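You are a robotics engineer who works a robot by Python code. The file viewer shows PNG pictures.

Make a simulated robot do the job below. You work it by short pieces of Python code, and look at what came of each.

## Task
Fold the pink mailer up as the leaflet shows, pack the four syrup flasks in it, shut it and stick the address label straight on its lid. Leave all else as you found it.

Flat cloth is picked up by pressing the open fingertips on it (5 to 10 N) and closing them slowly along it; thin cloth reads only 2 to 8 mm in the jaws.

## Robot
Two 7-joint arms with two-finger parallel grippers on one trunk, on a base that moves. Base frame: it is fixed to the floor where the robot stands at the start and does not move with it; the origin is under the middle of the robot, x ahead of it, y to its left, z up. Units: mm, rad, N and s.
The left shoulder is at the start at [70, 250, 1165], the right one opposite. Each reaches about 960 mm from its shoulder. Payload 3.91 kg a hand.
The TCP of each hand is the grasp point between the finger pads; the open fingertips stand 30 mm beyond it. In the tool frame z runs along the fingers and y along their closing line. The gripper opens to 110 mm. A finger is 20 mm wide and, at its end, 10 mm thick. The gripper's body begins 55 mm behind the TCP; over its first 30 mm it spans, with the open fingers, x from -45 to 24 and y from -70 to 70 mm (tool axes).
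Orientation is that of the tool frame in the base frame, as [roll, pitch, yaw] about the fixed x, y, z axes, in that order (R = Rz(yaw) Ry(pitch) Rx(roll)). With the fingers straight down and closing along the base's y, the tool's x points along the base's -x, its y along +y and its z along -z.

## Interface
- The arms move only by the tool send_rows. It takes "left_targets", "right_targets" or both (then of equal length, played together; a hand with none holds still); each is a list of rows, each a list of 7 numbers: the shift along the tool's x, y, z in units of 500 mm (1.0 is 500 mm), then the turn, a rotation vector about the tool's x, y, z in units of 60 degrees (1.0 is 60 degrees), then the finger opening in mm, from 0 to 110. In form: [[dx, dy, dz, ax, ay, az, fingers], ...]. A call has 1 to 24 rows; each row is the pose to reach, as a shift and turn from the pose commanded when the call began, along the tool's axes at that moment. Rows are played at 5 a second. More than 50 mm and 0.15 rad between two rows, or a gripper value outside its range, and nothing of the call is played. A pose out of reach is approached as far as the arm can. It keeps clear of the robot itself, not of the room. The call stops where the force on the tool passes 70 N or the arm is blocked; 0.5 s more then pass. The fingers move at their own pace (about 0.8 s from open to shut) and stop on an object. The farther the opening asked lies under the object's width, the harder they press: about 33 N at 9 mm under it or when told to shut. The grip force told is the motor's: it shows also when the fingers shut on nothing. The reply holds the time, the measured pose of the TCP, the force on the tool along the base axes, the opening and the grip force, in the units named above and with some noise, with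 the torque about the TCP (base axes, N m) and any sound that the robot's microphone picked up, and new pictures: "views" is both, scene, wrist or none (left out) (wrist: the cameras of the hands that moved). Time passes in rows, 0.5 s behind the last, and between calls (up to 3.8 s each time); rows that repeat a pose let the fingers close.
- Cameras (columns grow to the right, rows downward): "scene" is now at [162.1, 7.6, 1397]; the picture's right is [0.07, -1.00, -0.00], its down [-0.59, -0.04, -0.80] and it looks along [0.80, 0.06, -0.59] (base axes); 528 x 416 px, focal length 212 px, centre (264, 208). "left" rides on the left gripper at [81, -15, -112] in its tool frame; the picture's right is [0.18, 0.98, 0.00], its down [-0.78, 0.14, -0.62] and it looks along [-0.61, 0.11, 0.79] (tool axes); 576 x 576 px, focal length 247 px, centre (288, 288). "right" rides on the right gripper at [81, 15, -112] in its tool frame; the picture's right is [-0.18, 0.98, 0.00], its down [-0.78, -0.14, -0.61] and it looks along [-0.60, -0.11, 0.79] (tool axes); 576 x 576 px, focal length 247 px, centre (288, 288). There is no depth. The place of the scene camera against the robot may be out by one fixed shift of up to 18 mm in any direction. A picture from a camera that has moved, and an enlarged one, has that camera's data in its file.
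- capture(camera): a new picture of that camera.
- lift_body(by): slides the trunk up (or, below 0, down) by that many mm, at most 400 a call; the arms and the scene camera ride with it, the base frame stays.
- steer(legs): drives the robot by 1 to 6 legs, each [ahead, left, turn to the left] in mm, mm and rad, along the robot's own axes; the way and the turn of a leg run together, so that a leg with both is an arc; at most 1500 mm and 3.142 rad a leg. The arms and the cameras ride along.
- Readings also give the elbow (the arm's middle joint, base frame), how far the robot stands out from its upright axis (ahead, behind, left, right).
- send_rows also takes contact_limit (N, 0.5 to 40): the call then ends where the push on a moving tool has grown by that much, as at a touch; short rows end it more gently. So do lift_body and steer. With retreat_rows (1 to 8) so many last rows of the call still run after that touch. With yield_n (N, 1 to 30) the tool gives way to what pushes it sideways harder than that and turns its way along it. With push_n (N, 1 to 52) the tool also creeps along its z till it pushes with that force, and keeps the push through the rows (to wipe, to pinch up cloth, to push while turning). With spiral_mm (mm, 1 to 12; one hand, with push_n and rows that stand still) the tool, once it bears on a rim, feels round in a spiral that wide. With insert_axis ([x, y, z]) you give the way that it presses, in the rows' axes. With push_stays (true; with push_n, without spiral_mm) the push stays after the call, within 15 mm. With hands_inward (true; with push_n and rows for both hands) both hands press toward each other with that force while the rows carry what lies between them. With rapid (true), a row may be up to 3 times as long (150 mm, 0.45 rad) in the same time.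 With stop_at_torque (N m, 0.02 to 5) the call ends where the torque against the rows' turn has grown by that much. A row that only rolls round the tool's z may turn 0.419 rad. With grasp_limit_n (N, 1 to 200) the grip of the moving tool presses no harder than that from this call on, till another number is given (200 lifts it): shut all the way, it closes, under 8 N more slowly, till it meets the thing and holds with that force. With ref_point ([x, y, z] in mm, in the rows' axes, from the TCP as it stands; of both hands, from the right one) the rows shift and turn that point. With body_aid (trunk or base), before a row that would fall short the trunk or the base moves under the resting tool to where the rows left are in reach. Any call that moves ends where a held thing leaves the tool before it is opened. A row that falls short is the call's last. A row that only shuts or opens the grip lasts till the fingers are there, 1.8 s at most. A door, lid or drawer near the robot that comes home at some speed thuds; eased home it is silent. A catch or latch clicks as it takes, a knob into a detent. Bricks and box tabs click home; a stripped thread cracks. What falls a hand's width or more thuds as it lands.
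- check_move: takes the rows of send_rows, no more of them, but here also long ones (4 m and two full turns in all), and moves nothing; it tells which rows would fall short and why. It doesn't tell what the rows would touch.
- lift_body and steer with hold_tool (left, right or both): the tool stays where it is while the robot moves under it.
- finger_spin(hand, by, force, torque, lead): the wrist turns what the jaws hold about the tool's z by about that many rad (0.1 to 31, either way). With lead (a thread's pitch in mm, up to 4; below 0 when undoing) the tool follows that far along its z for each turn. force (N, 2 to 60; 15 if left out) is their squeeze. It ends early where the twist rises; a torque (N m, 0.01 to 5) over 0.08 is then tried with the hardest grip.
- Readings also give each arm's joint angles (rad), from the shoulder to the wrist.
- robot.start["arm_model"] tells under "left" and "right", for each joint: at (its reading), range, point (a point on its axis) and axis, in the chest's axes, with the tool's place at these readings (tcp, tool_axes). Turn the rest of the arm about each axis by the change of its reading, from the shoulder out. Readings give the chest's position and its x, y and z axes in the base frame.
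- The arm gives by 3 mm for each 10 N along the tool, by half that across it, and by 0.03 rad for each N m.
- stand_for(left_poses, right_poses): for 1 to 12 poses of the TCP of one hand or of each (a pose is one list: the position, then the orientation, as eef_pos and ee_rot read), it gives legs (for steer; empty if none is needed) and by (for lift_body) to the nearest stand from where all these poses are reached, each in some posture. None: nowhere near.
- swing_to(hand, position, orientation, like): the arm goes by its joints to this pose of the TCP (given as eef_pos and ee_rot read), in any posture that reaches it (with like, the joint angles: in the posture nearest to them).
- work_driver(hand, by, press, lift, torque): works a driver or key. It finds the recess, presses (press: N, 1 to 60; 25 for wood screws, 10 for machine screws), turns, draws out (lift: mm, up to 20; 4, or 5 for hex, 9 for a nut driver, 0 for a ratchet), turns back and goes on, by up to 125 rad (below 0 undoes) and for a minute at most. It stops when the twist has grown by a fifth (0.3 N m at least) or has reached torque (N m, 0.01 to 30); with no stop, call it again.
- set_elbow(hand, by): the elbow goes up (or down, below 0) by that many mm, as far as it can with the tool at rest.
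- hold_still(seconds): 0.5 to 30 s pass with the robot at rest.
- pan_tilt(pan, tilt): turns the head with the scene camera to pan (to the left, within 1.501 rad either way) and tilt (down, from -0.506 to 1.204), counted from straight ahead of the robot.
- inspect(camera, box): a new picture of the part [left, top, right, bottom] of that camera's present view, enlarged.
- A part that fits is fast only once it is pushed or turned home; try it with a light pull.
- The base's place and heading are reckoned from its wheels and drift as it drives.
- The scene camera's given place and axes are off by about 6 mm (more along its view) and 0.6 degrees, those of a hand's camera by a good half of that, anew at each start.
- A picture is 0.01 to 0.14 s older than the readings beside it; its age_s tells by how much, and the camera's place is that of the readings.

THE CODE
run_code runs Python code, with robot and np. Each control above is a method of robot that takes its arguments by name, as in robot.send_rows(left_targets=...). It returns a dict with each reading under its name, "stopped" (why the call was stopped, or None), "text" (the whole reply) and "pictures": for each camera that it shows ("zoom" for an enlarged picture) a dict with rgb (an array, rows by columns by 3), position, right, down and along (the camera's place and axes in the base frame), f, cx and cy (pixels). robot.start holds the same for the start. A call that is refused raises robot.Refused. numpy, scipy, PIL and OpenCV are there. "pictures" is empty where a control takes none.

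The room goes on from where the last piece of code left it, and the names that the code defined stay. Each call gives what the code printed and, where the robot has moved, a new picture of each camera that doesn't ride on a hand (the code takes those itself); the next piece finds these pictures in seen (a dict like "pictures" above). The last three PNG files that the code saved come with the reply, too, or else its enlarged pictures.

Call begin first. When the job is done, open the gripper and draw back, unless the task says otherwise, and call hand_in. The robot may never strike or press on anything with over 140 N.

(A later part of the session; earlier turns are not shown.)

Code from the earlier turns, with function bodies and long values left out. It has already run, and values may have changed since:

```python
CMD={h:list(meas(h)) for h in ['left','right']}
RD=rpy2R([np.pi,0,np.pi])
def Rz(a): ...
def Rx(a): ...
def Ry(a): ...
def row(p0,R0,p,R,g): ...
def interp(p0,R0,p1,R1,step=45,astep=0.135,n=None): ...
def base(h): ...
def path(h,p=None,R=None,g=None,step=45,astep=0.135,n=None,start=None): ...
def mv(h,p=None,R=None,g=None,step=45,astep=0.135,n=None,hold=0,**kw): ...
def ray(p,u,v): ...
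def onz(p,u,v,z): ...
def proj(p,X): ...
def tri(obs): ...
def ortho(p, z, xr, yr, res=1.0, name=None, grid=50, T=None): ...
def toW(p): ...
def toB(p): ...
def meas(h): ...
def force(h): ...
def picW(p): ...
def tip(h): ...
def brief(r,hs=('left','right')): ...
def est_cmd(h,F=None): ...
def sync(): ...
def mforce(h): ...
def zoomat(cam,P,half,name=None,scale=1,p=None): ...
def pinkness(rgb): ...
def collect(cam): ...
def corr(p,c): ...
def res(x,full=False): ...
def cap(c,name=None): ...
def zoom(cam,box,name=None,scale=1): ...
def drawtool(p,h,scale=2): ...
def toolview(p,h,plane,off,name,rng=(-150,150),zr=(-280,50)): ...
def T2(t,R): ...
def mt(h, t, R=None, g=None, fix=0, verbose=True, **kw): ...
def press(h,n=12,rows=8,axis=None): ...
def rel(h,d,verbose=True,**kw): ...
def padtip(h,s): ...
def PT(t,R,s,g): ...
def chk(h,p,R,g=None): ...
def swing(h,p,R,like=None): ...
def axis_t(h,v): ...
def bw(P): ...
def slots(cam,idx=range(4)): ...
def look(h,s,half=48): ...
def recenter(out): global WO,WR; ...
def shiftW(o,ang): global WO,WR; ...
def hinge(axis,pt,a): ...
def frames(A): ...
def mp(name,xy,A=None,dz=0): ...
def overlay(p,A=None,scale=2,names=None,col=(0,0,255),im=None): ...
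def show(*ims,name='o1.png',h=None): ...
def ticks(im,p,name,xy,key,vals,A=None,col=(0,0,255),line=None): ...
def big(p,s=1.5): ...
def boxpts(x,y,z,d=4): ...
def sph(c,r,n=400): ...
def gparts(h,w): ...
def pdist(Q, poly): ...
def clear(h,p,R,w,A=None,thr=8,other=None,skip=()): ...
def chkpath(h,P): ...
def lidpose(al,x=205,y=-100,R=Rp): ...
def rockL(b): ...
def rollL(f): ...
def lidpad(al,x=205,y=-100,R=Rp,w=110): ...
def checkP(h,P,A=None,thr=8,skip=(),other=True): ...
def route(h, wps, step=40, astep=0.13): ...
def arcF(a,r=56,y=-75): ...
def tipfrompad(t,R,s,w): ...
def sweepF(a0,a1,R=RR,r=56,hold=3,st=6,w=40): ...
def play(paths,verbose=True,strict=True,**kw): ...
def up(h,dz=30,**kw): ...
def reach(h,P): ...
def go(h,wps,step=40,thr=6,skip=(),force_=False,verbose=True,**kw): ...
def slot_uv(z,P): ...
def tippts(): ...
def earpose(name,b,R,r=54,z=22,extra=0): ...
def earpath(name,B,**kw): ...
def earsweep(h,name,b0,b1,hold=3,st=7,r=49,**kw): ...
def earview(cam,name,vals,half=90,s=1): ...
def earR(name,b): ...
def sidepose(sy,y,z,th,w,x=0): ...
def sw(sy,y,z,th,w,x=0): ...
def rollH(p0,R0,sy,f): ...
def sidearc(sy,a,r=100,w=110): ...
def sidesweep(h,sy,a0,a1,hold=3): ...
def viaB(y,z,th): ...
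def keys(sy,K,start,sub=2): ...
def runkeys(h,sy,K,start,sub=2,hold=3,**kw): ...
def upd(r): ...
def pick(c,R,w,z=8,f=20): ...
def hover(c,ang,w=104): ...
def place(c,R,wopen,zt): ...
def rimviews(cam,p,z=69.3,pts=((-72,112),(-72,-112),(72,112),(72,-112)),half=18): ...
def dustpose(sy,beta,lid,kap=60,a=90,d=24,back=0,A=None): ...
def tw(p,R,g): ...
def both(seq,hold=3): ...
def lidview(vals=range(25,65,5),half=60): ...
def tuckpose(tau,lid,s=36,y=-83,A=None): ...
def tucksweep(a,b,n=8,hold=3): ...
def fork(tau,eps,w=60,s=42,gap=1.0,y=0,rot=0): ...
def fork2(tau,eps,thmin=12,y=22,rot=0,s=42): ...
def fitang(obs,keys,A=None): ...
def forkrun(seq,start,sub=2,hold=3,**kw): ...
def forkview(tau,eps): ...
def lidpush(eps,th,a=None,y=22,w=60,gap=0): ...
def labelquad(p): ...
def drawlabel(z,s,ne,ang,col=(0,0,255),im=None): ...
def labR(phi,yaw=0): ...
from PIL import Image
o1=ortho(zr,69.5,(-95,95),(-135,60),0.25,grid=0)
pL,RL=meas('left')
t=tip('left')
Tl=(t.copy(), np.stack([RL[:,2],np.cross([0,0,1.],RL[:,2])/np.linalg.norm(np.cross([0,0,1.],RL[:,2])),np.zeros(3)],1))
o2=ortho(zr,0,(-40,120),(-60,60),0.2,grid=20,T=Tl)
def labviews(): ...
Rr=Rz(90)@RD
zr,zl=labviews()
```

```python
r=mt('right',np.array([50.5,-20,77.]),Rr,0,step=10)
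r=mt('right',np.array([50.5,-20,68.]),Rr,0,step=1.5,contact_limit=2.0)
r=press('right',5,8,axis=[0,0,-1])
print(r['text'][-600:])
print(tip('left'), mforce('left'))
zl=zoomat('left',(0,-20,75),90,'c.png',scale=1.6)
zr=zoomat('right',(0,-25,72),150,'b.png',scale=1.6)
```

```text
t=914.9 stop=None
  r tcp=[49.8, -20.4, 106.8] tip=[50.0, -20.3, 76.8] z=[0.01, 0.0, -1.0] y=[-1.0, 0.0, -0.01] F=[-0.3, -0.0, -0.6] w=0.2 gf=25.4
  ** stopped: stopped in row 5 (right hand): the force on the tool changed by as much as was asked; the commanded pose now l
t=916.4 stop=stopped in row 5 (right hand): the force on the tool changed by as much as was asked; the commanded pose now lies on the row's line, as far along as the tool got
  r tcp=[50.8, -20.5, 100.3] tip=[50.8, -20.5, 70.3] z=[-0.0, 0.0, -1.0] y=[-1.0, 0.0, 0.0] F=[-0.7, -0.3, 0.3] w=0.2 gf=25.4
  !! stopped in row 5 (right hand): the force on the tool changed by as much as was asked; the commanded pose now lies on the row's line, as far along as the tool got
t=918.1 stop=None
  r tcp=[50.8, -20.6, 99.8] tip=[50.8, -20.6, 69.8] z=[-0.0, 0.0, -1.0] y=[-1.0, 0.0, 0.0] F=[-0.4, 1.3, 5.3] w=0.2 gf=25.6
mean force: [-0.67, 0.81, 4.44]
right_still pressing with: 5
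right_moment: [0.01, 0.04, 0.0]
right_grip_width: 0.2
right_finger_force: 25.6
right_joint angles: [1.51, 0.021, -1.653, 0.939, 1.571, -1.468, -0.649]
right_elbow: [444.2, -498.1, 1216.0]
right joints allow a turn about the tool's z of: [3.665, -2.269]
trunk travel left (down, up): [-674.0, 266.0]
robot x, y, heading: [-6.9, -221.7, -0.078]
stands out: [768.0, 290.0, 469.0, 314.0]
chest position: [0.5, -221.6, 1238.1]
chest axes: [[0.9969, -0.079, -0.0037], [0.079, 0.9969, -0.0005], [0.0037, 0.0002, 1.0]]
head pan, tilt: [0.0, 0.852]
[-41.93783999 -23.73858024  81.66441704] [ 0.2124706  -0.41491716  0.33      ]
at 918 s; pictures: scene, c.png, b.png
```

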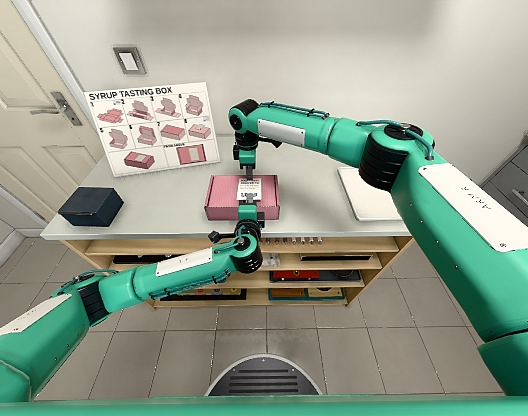

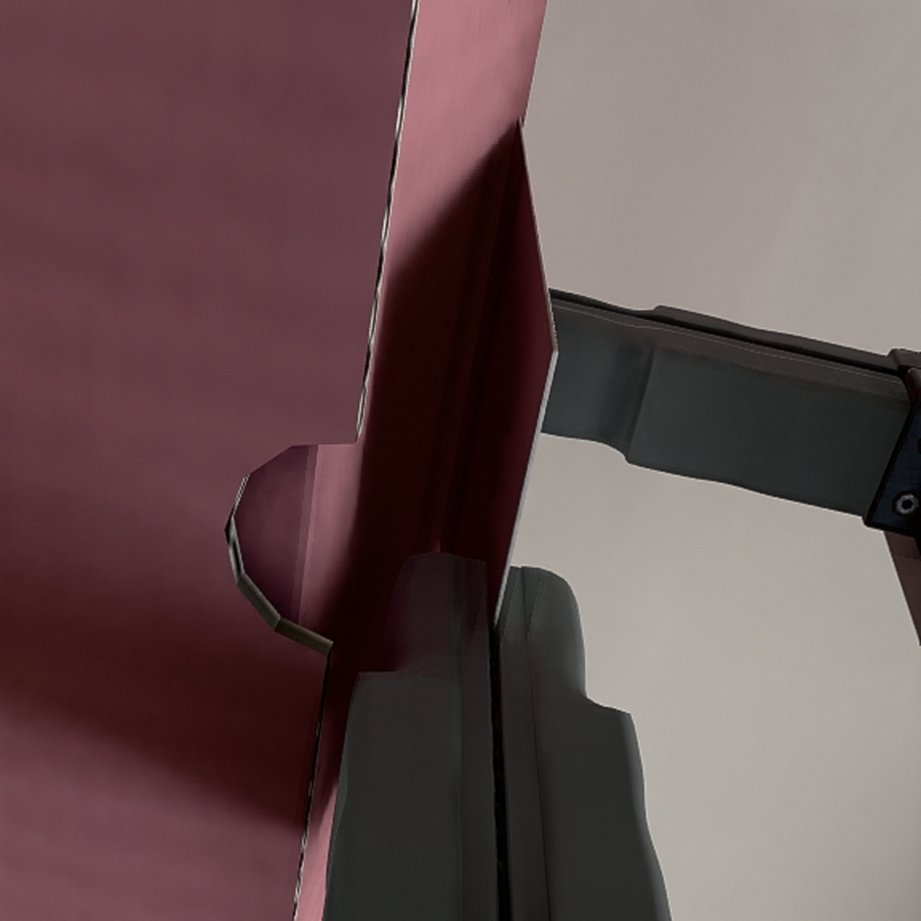

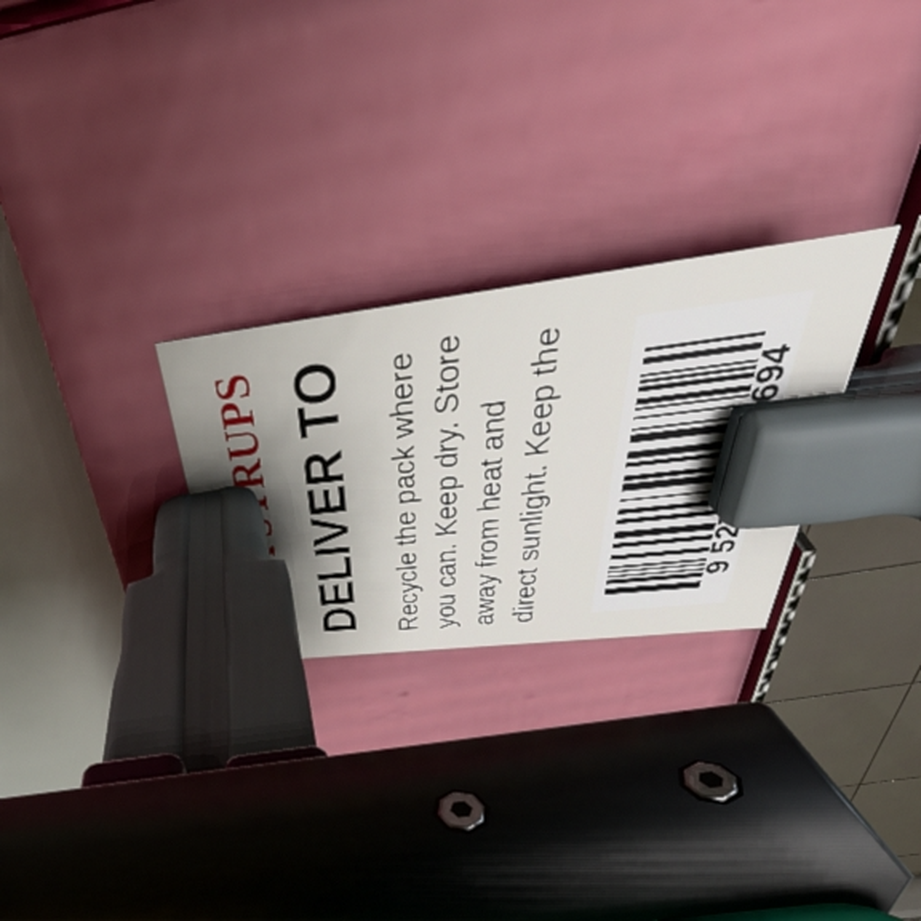

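```python
CMD['left']=est_cmd('left')
p0,R0=CMD['left']
r=play({'left':[(p0+[0,0,1.0],R0,3),(p0+[0,0,2.0],R0,5),(p0+[0,0,2.0],R0,5),(p0+[0,0,2.0],R0,5)]})
zl=zoomat('left',(0,-20,75),90,'a.png',scale=1.6)
CMD['left']=est_cmd('left'); p0,R0=CMD['left']
r=play({'left':[(p0-R0[:,2]*d,R0,5) for d in (3,6,9,12,15,18,21,25,30,36,44,44)]})
print(force('right'))
zl=zoomat('left',(0,-20,75),90,'c.png',scale=1.6)
zr=zoomat('right',(0,-25,72),150,'b.png',scale=1.6)
```

```text
t=919.0 stop=None
  l tcp=[-72.8, -23.8, 88.5] tip=[-43.0, -24.0, 84.6] z=[0.99, -0.01, -0.13] y=[0.13, 0.0, 0.99] F=[-0.0, 0.6, -0.5] w=4.1 gf=0.5
t=921.9 stop=None
  l tcp=[-113.9, -24.9, 93.3] tip=[-84.2, -25.2, 89.4] z=[0.99, -0.01, -0.13] y=[0.13, 0.0, 0.99] F=[-0.2, -0.4, 0.5] w=4.0 gf=0.0
[ 1.4342446  -0.39107854  5.8       ]
at 922 s; pictures: scene, a.png, c.png, b.png
```

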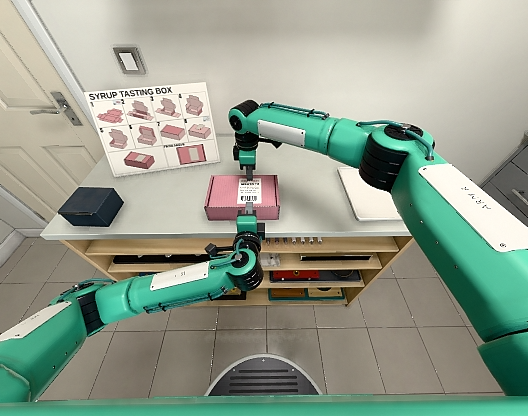

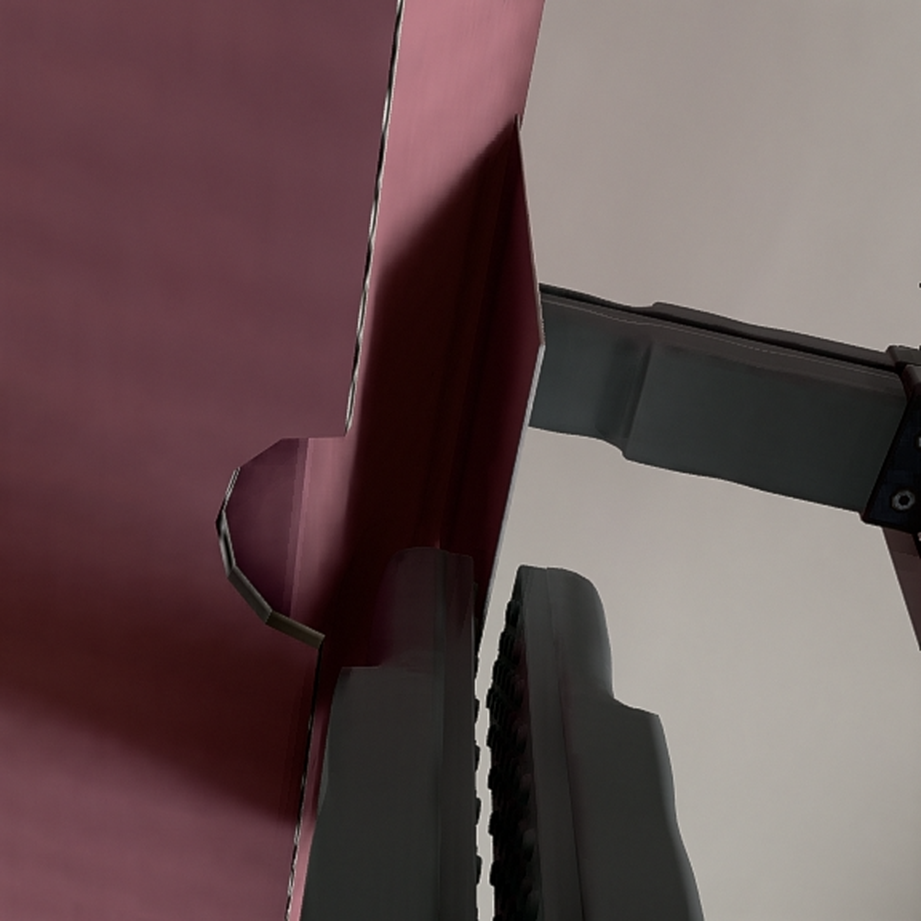

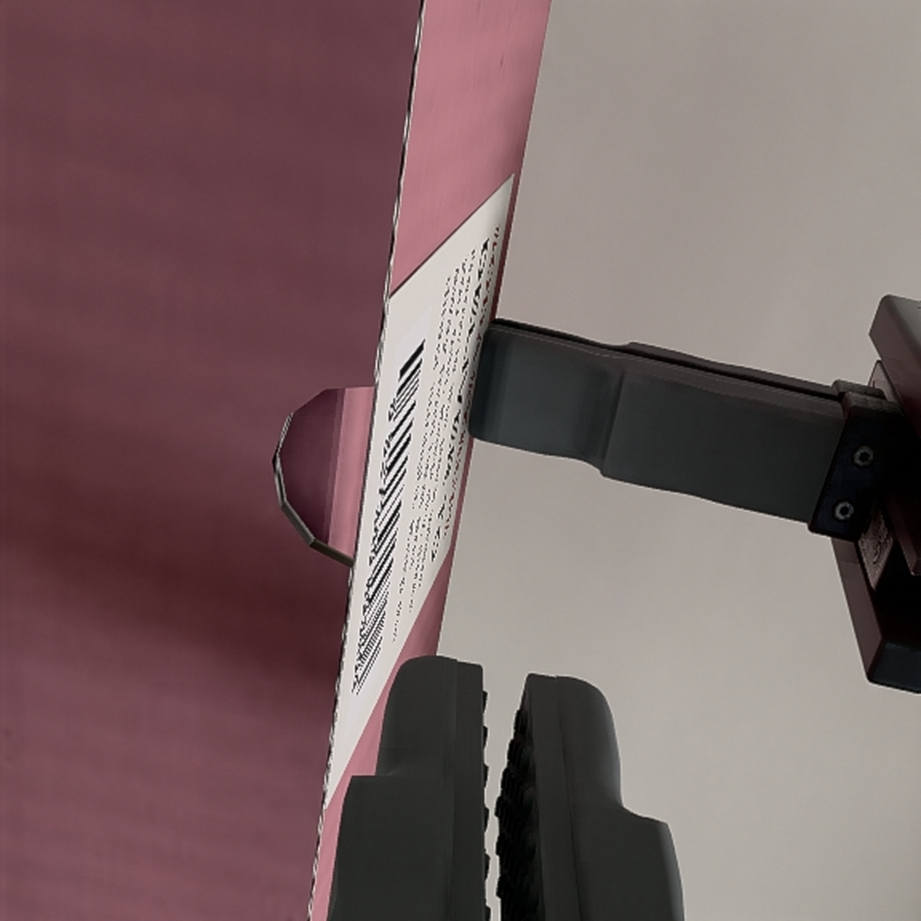

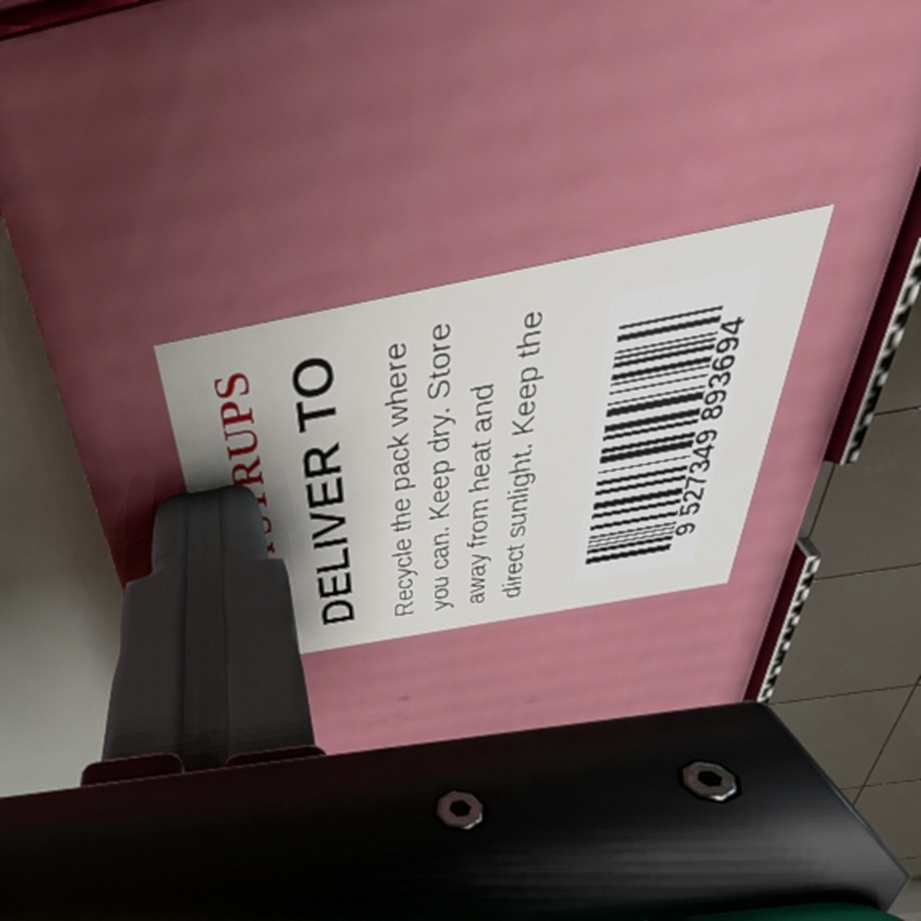

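```python
r=rel('left',[-35,0,8],step=15)
r=up('right',25)
r=go('right',[(np.array([10,-55,150.]),Rr,110)])
r=mt('right',np.array([10,-55,150.]),Rr,110,hold=2)
def lidortho(name='a.png',z=69.3):
    zr=zoomat('right',(0,-25,70),150)
    o1=ortho(zr,z,(-95,95),(-135,90),0.2,grid=0)
    Image.fromarray(o1).save(name); return zr,o1
zr,o1=lidortho()
zl=zoomat('left',(0,-20,70),120,'c.png',scale=1.6)
```

```text
t=923.0 stop=None
  l tcp=[-150.5, -24.0, 102.1] tip=[-120.7, -24.3, 98.2] z=[0.99, -0.01, -0.13] y=[0.13, 0.0, 0.99] F=[0.8, -0.1, 0.3] w=4.0 gf=0.0
t=924.6 stop=None
  r tcp=[11.3, -53.9, 179.3] tip=[11.2, -53.7, 149.3] z=[-0.0, 0.01, -1.0] y=[-1.0, -0.0, 0.0] F=[0.6, -0.3, 0.1] w=110.0 gf=0.2
t=925.3 stop=None
  r tcp=[11.1, -54.4, 180.8] tip=[11.3, -54.5, 150.8] z=[0.01, -0.0, -1.0] y=[-1.0, -0.0, -0.01] F=[0.1, 0.6, 0.3] w=110.0 gf=0.0
at 925 s; pictures: scene, a.png, c.png
```

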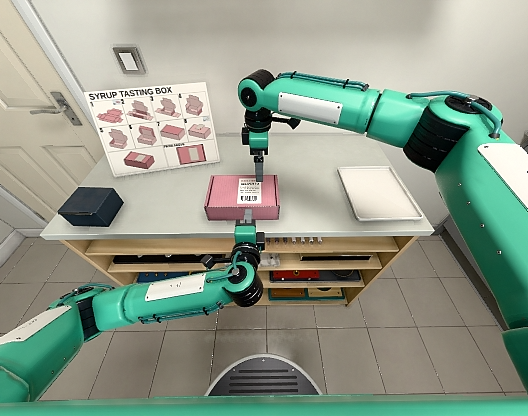

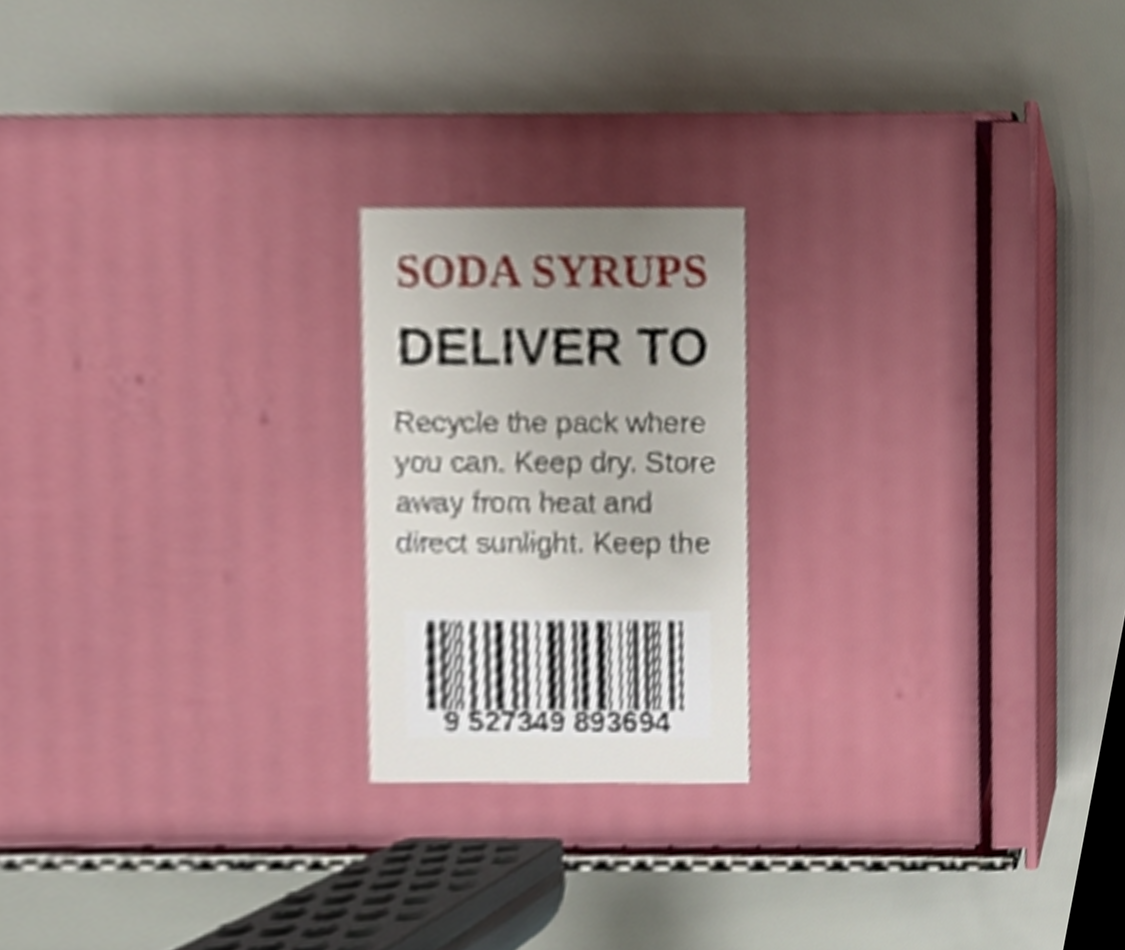

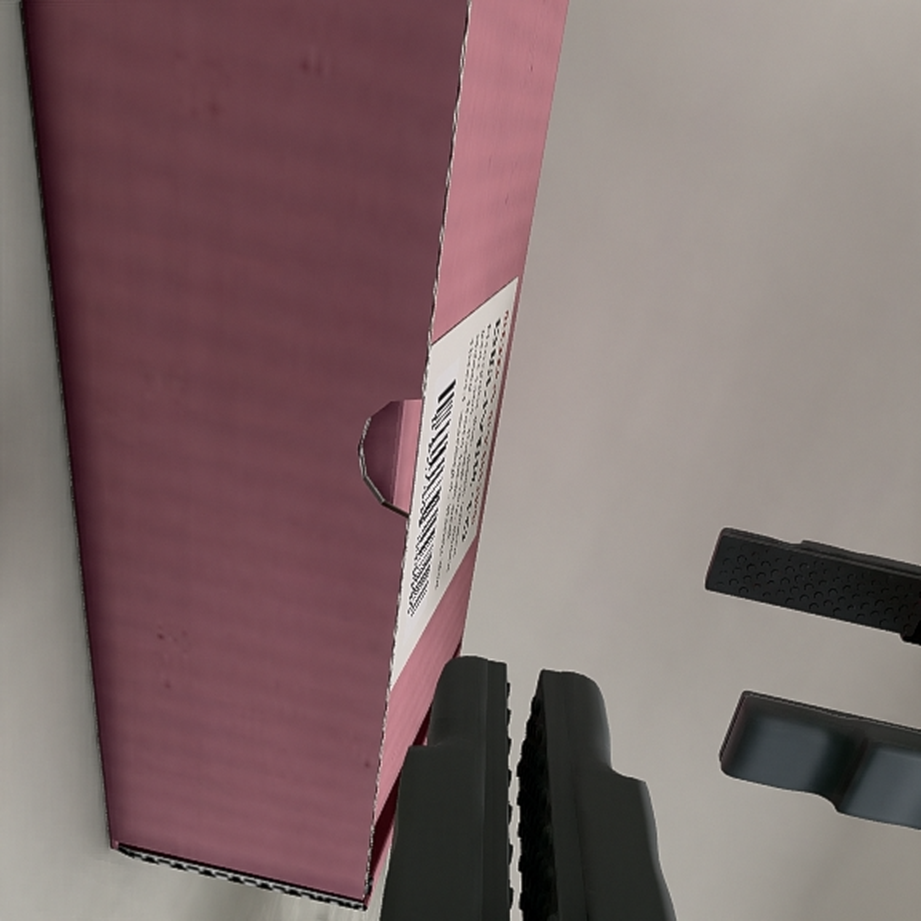

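```python
def dab(x,y,n=9,rows=8,z0=76):
    r=mt('right',np.array([x,y,z0+4.]),Rr,0,step=25,verbose=False)
    r=mt('right',np.array([x,y,62.]),Rr,0,step=2.5,contact_limit=2.5,verbose=False)
    t1=tip('right')
    r=upd(robot.send_rows(right_targets=[[0,0,0,0,0,0,0]]*rows,push_n=n,insert_axis=[float(a) for a in meas('right')[1].T@np.array([0,0,-1.])]))
    print('dab',x,y,'touch',t1.round(1),'pressed',tip('right').round(1),'F',mforce('right').round(1),r['stopped'], [l for l in r['text'].split('\n') if 'heard' in l or 'sound' in l])
    return r
r=go('right',[(np.array([5,-35,125.]),Rr,0),(np.array([0,-20,95.]),Rr,0)])
r=dab(-1,-20,9,10)
zl=zoomat('left',(0,-20,70),120,'a.png',scale=1.6)
up('right',12)
zl=zoomat('left',(0,-20,70),120,'b.png',scale=1.6)
zr=zoomat('right',(0,-25,72),200,'c.png',scale=1.6)
```

```text
t=926.2 stop=None
  r tcp=[-1.1, -20.2, 123.3] tip=[-1.0, -20.3, 93.3] z=[0.0, -0.0, -1.0] y=[-1.0, 0.0, -0.0] F=[-0.8, 0.2, 0.4] w=0.2 gf=25.7
  ** stopped: stopped in row 7 (right hand): the force on the tool changed by as much as was asked; the commanded pose now l
dab -1 -20 touch [ -1.4 -22.5  69.9] pressed [ -1.3 -22.5  69.5] F [-1.   0.1  8.4] None []
at 932 s; pictures: scene, a.png, b.png, c.png
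```

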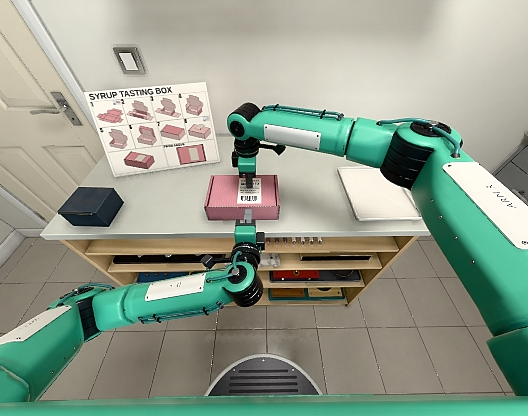

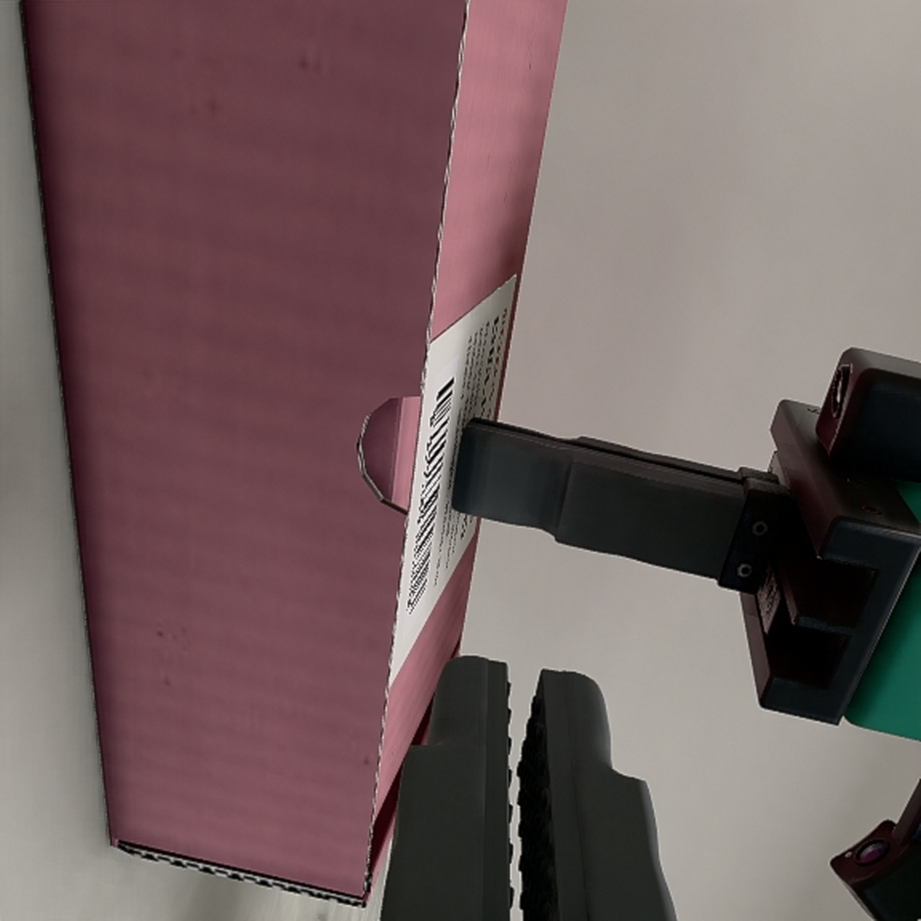

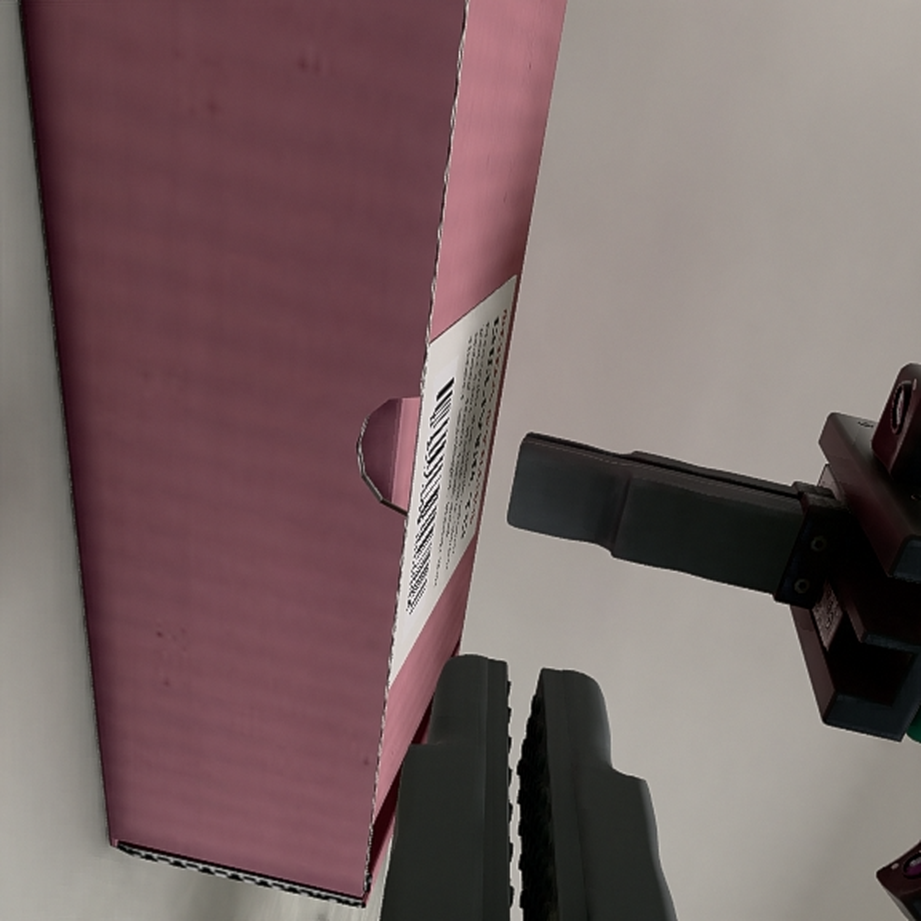

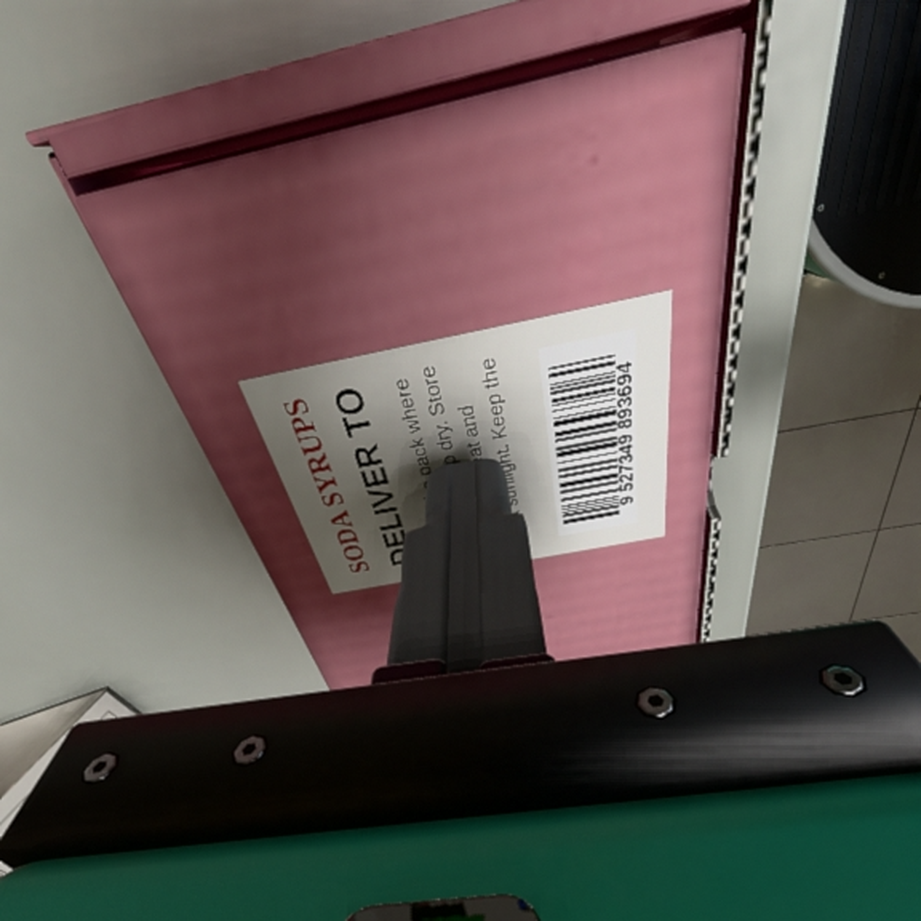

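```python
for (x,y) in [(41,5),(41,-20),(41,-45),(-1,-45),(-1,5),(-44,5),(-44,-20),(-44,-45)]:
    r=dab(x,y,9,7)
    up('right',6)
zl=zoomat('left',(0,-20,70),120,'b.png',scale=1.6)
r=go('right',[(np.array([-10,-50,115.]),Rr,0),(np.array([10,-55,150.]),Rr,0)])
r=mt('right',np.array([10,-55,150.]),Rr,0,hold=2)
zr,o1=lidortho()
```

```text
** stopped: stopped in row 6 (right hand): the force on the tool changed by as much as was asked; the commanded pose now l
dab 41 5 touch [42.   3.8 69.1] pressed [42.   3.9 68.7] F [-1.8 -1.3  7.7] None []
  ** stopped: stopped in row 6 (right hand): the force on the tool changed by as much as was asked; the commanded pose now l
dab 41 -20 touch [ 42.4 -19.4  69.6] pressed [ 42.5 -19.4  69.1] F [ 1.2 -0.2  8.1] None []
  ** stopped: stopped in row 5 (right hand): the force on the tool changed by as much as was asked; the commanded pose now l
dab 41 -45 touch [ 39.4 -44.4  70.8] pressed [ 39.4 -44.3  70.3] F [ 1.1 -0.5  8. ] None []
  ** stopped: stopped in row 7 (right hand): the force on the tool changed by as much as was asked; the commanded pose now l
dab -1 -45 touch [ -0.9 -45.9  68.6] pressed [ -0.9 -45.9  68.3] F [-0.4  0.3  8. ] None []
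  ** stopped: stopped in row 8 (right hand): the force on the tool changed by as much as was asked; the commanded pose now l
dab -1 5 touch [-0.1  4.  69.3] pressed [-0.1  4.  68.9] F [-1.   0.7  8.2] None []
  ** stopped: stopped in row 7 (right hand): the force on the tool changed by as much as was asked; the commanded pose now l
dab -44 5 touch [-44.    5.5  67.5] pressed [-44.    5.5  67. ] F [-0.5  0.7  8.3] None []
  ** stopped: stopped in row 8 (right hand): the force on the tool changed by as much as was asked; the commanded pose now l
dab -44 -20 touch [-42.7 -20.1  67.3] pressed [-42.6 -20.   66.9] F [-0.9 -1.7  8. ] None []
  ** stopped: stopped in row 7 (right hand): the force on the tool changed by as much as was asked; the commanded pose now l
dab -44 -45 touch [-43.3 -44.8  67.2] pressed [-43.3 -44.6  66.7] F [ 0.3 -1.9  8.3] None []
t=972.7 stop=None
  r tcp=[11.6, -56.5, 179.3] tip=[11.5, -56.5, 149.3] z=[-0.0, -0.0, -1.0] y=[-1.0, 0.0, 0.0] F=[0.4, -0.3, 0.1] w=0.2 gf=25.5
t=973.4 stop=None
  r tcp=[11.5, -53.6, 179.8] tip=[11.5, -53.6, 149.8] z=[0.0, -0.0, -1.0] y=[-1.0, 0.0, -0.0] F=[0.6, -0.3, -0.6] w=0.2 gf=26.2
at 973 s; pictures: scene, b.png, a.png
```

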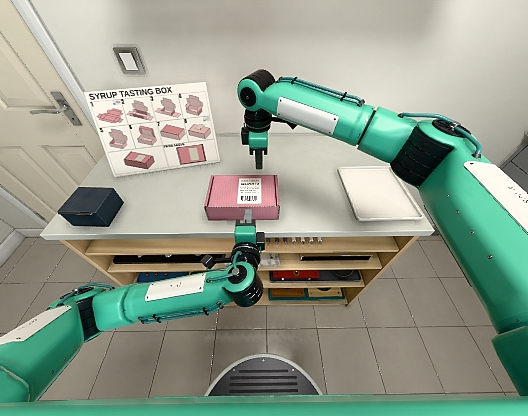

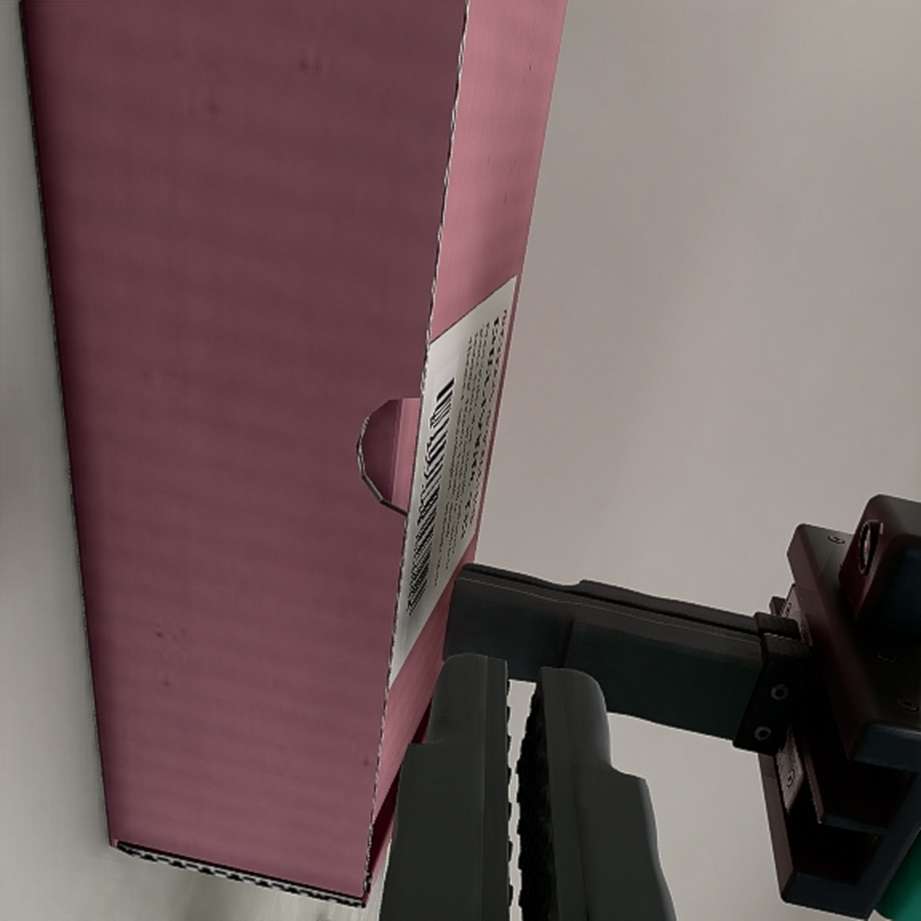

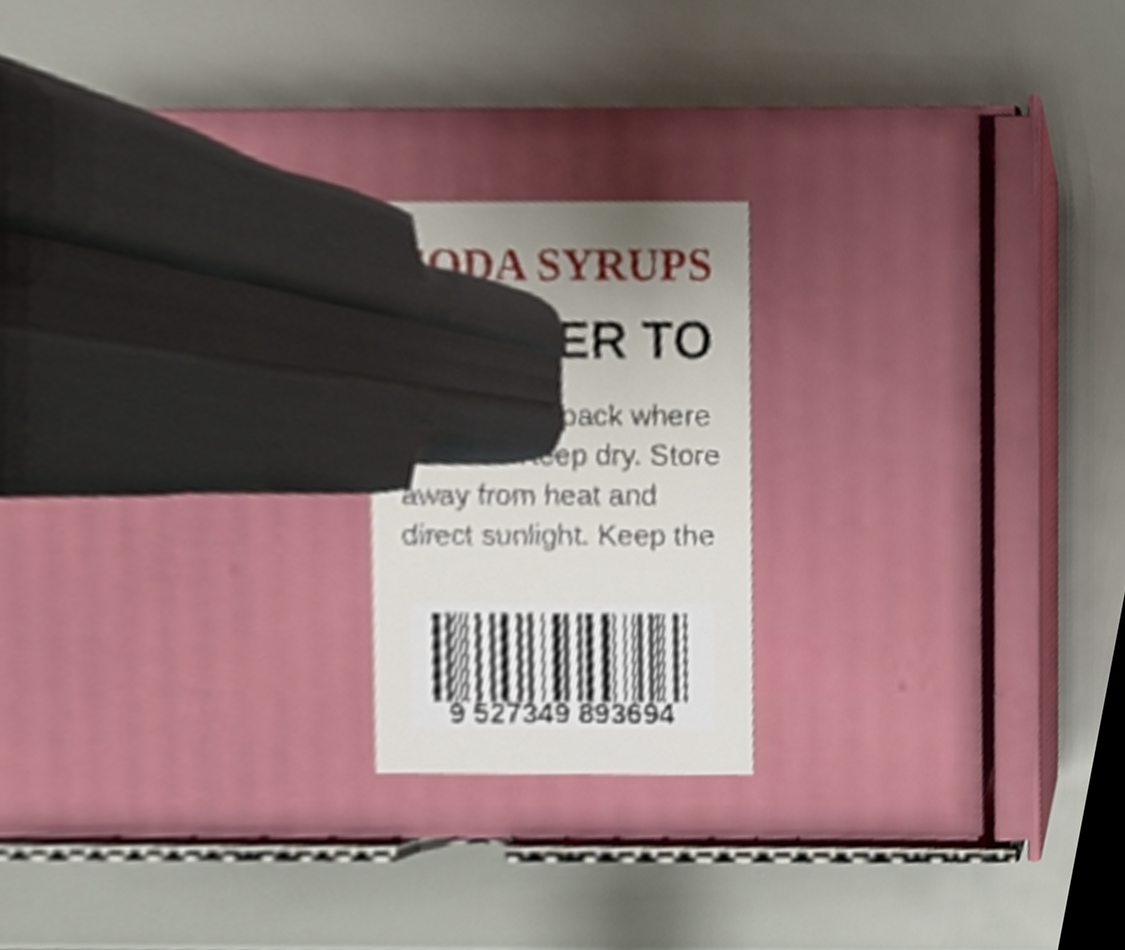

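```python
def rub(d,n=4,step=2.0):
    R=meas('right')[1]; d=np.array(d,float); k=max(2,int(np.ceil(np.linalg.norm(d)/step)))
    rows=[[0,0,0,0,0,0,0]]*2+[[*(R.T@d*(i+1)/k/500),0,0,0,0] for i in range(k)]
    rows+= [rows[-1]]*2
    r=upd(robot.send_rows(right_targets=[[float(a) for a in q] for q in rows],push_n=n,insert_axis=[float(a) for a in R.T@np.array([0,0,-1.])]))
    print('rub',tip('right').round(1),'F',mforce('right').round(1),r['stopped'],[l for l in r['text'].split('\n') if 'heard' in l or 'sound' in l])
    return r
r=go('right',[(np.array([0,-35,115.]),Rr,0),(np.array([-5,-20,85.]),Rr,0)])
r=dab(-5,-20,4,4)
z0=zoomat('right',(0,-25,72),200); t0=tip('right')
r=rub([8,0,0],4,1.5)
z1=zoomat('right',(0,-25,72),200); print(tip('right')-t0)
a=ortho(z0,69.3,(-95,95),(-135,30),0.25,grid=0); b=ortho(z1,69.3,(-95,95),(-135,30),0.25,grid=0)
show(a,b)
```

```text
t=974.5 stop=None
  r tcp=[-7.3, -22.2, 115.1] tip=[-7.3, -22.2, 85.1] z=[0.0, -0.0, -1.0] y=[-1.0, 0.0, -0.0] F=[-0.7, 0.7, 0.3] w=0.2 gf=25.4
  ** stopped: stopped in row 7 (right hand): the force on the tool changed by as much as was asked; the commanded pose now l
dab -5 -20 touch [ -4.4 -18.5  69.7] pressed [ -4.4 -18.4  69.4] F [ 1.7 -0.3  3.2] None []
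rub [  2.8 -18.2  68.6] F [-1.1  0.4  4. ] None []
[ 7.19335169  0.10898124 -0.80051555]
at 980 s; pictures: scene, o1.png
```

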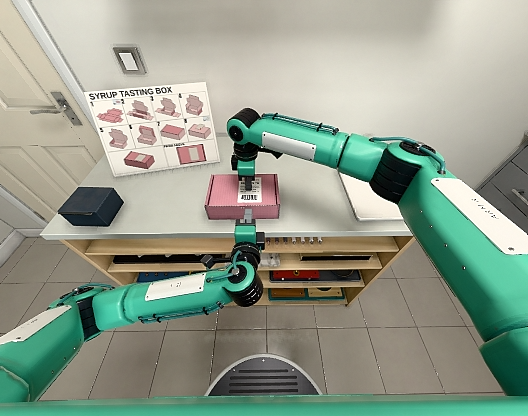

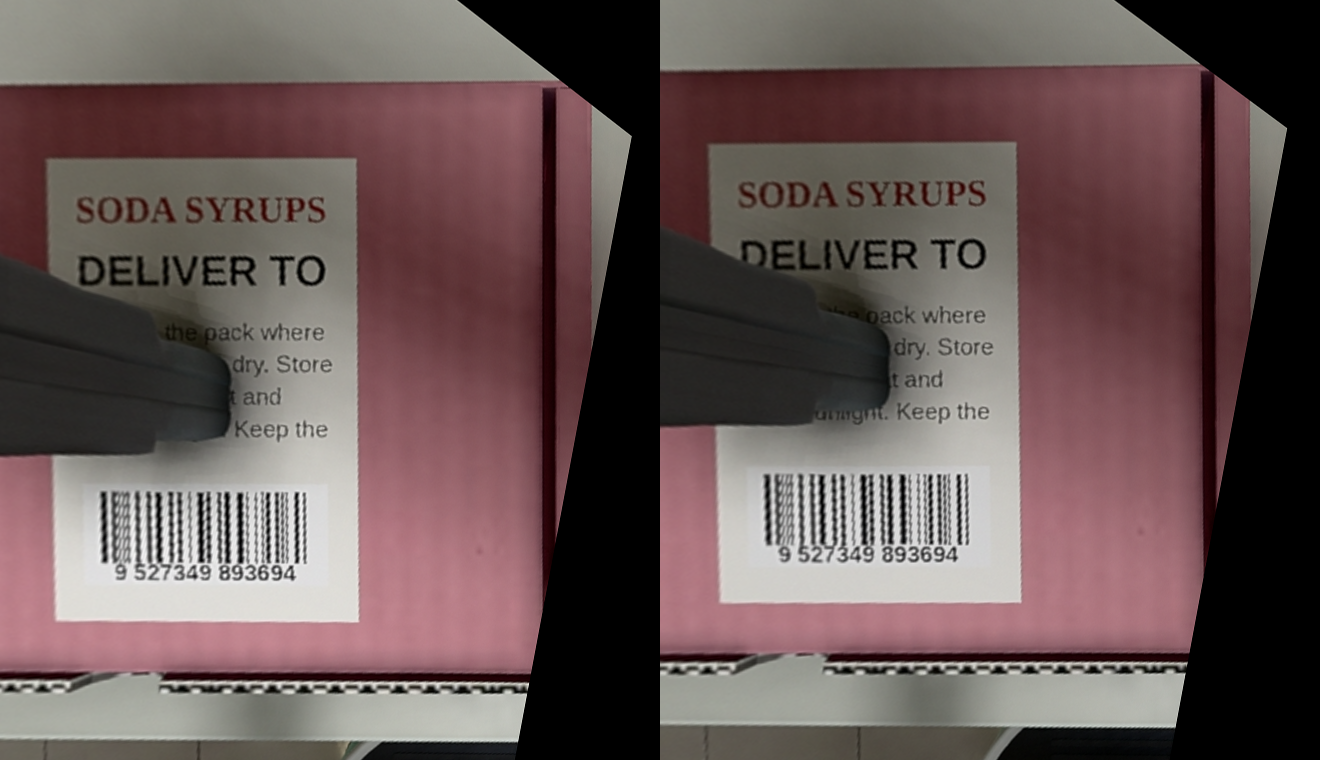

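```python
up('right',6)
r=dab(-48,-21,5,3)
z0=zoomat('right',(-20,-25,72),230)
s0=zoomat('scene',(0,0,60),50)
r=rub([90,0,0],5,5)
z1=zoomat('right',(0,-25,72),230)
s1=zoomat('scene',(0,0,60),50)
a=ortho(z0,69.3,(-110,110),(-135,30),0.3,grid=50); b=ortho(z1,69.3,(-110,110),(-135,30),0.3,grid=50)
show(a,b); show(s0['rgb'],s1['rgb'],name='b.png')
```

```text
** stopped: stopped in row 7 (right hand): the force on the tool changed by as much as was asked; the commanded pose now l
dab -48 -21 touch [-46.8 -21.9  66.8] pressed [-46.8 -21.9  66.5] F [-0.1 -1.4  3.7] None []
rub [ 42.  -20.5  67.5] F [-3.1  0.1  4.8] None []
at 989 s; pictures: scene, o1.png, b.png
```

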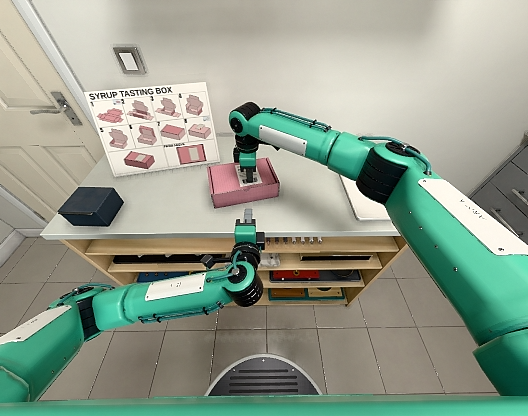

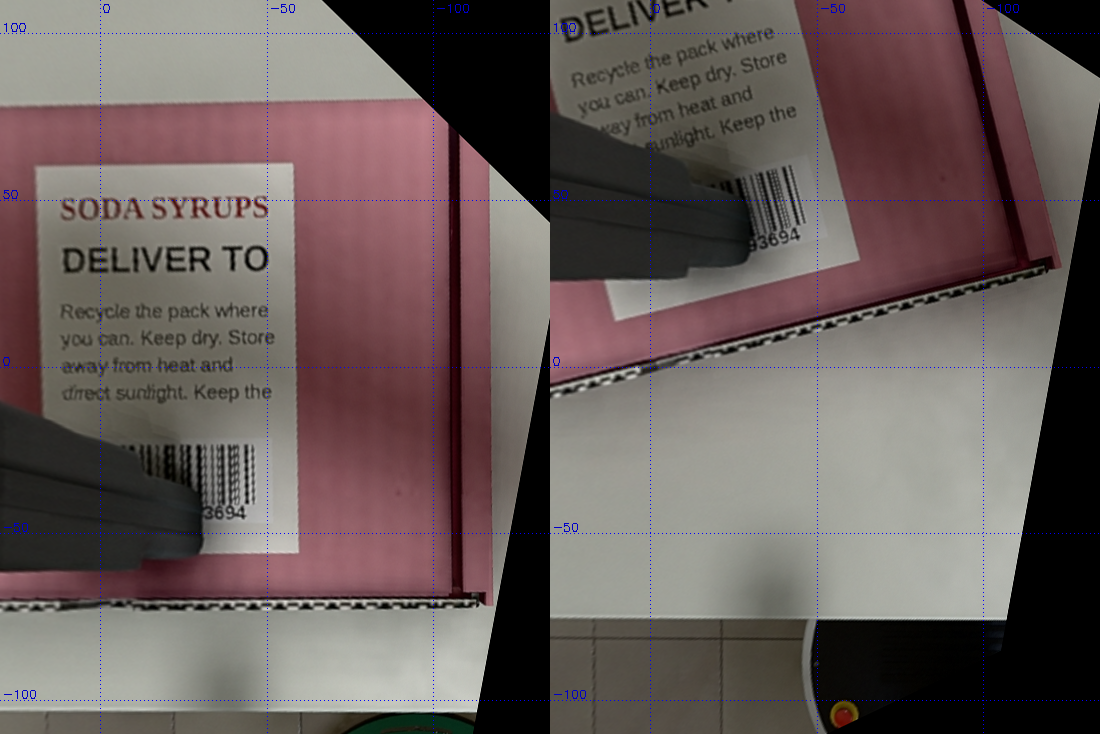

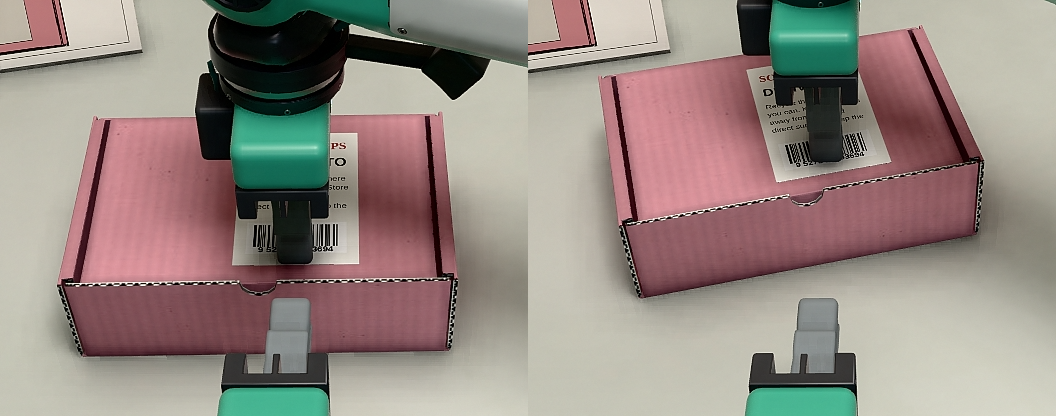

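```python
up('right',40)
r=mt('right',np.array([80,-35,175.]),Rr,110,step=35,hold=3)
pr=cap('right'); ps=zoomat('scene',(75,0,60),70)
a=ortho(pr,69.3,(-40,200),(-150,170),0.4,grid=50); b=ortho(ps,69.3,(-40,200),(-150,170),0.4,grid=50)
Image.fromarray(a).save('a.png');Image.fromarray(b).save('b.png')
```

```text
t=991.1 stop=None
  r tcp=[79.6, -33.3, 205.0] tip=[79.4, -33.4, 175.0] z=[-0.01, -0.0, -1.0] y=[-1.0, -0.0, 0.01] F=[0.4, 0.2, 0.1] w=109.9 gf=0.1
at 991 s; pictures: scene, a.png, b.png
```

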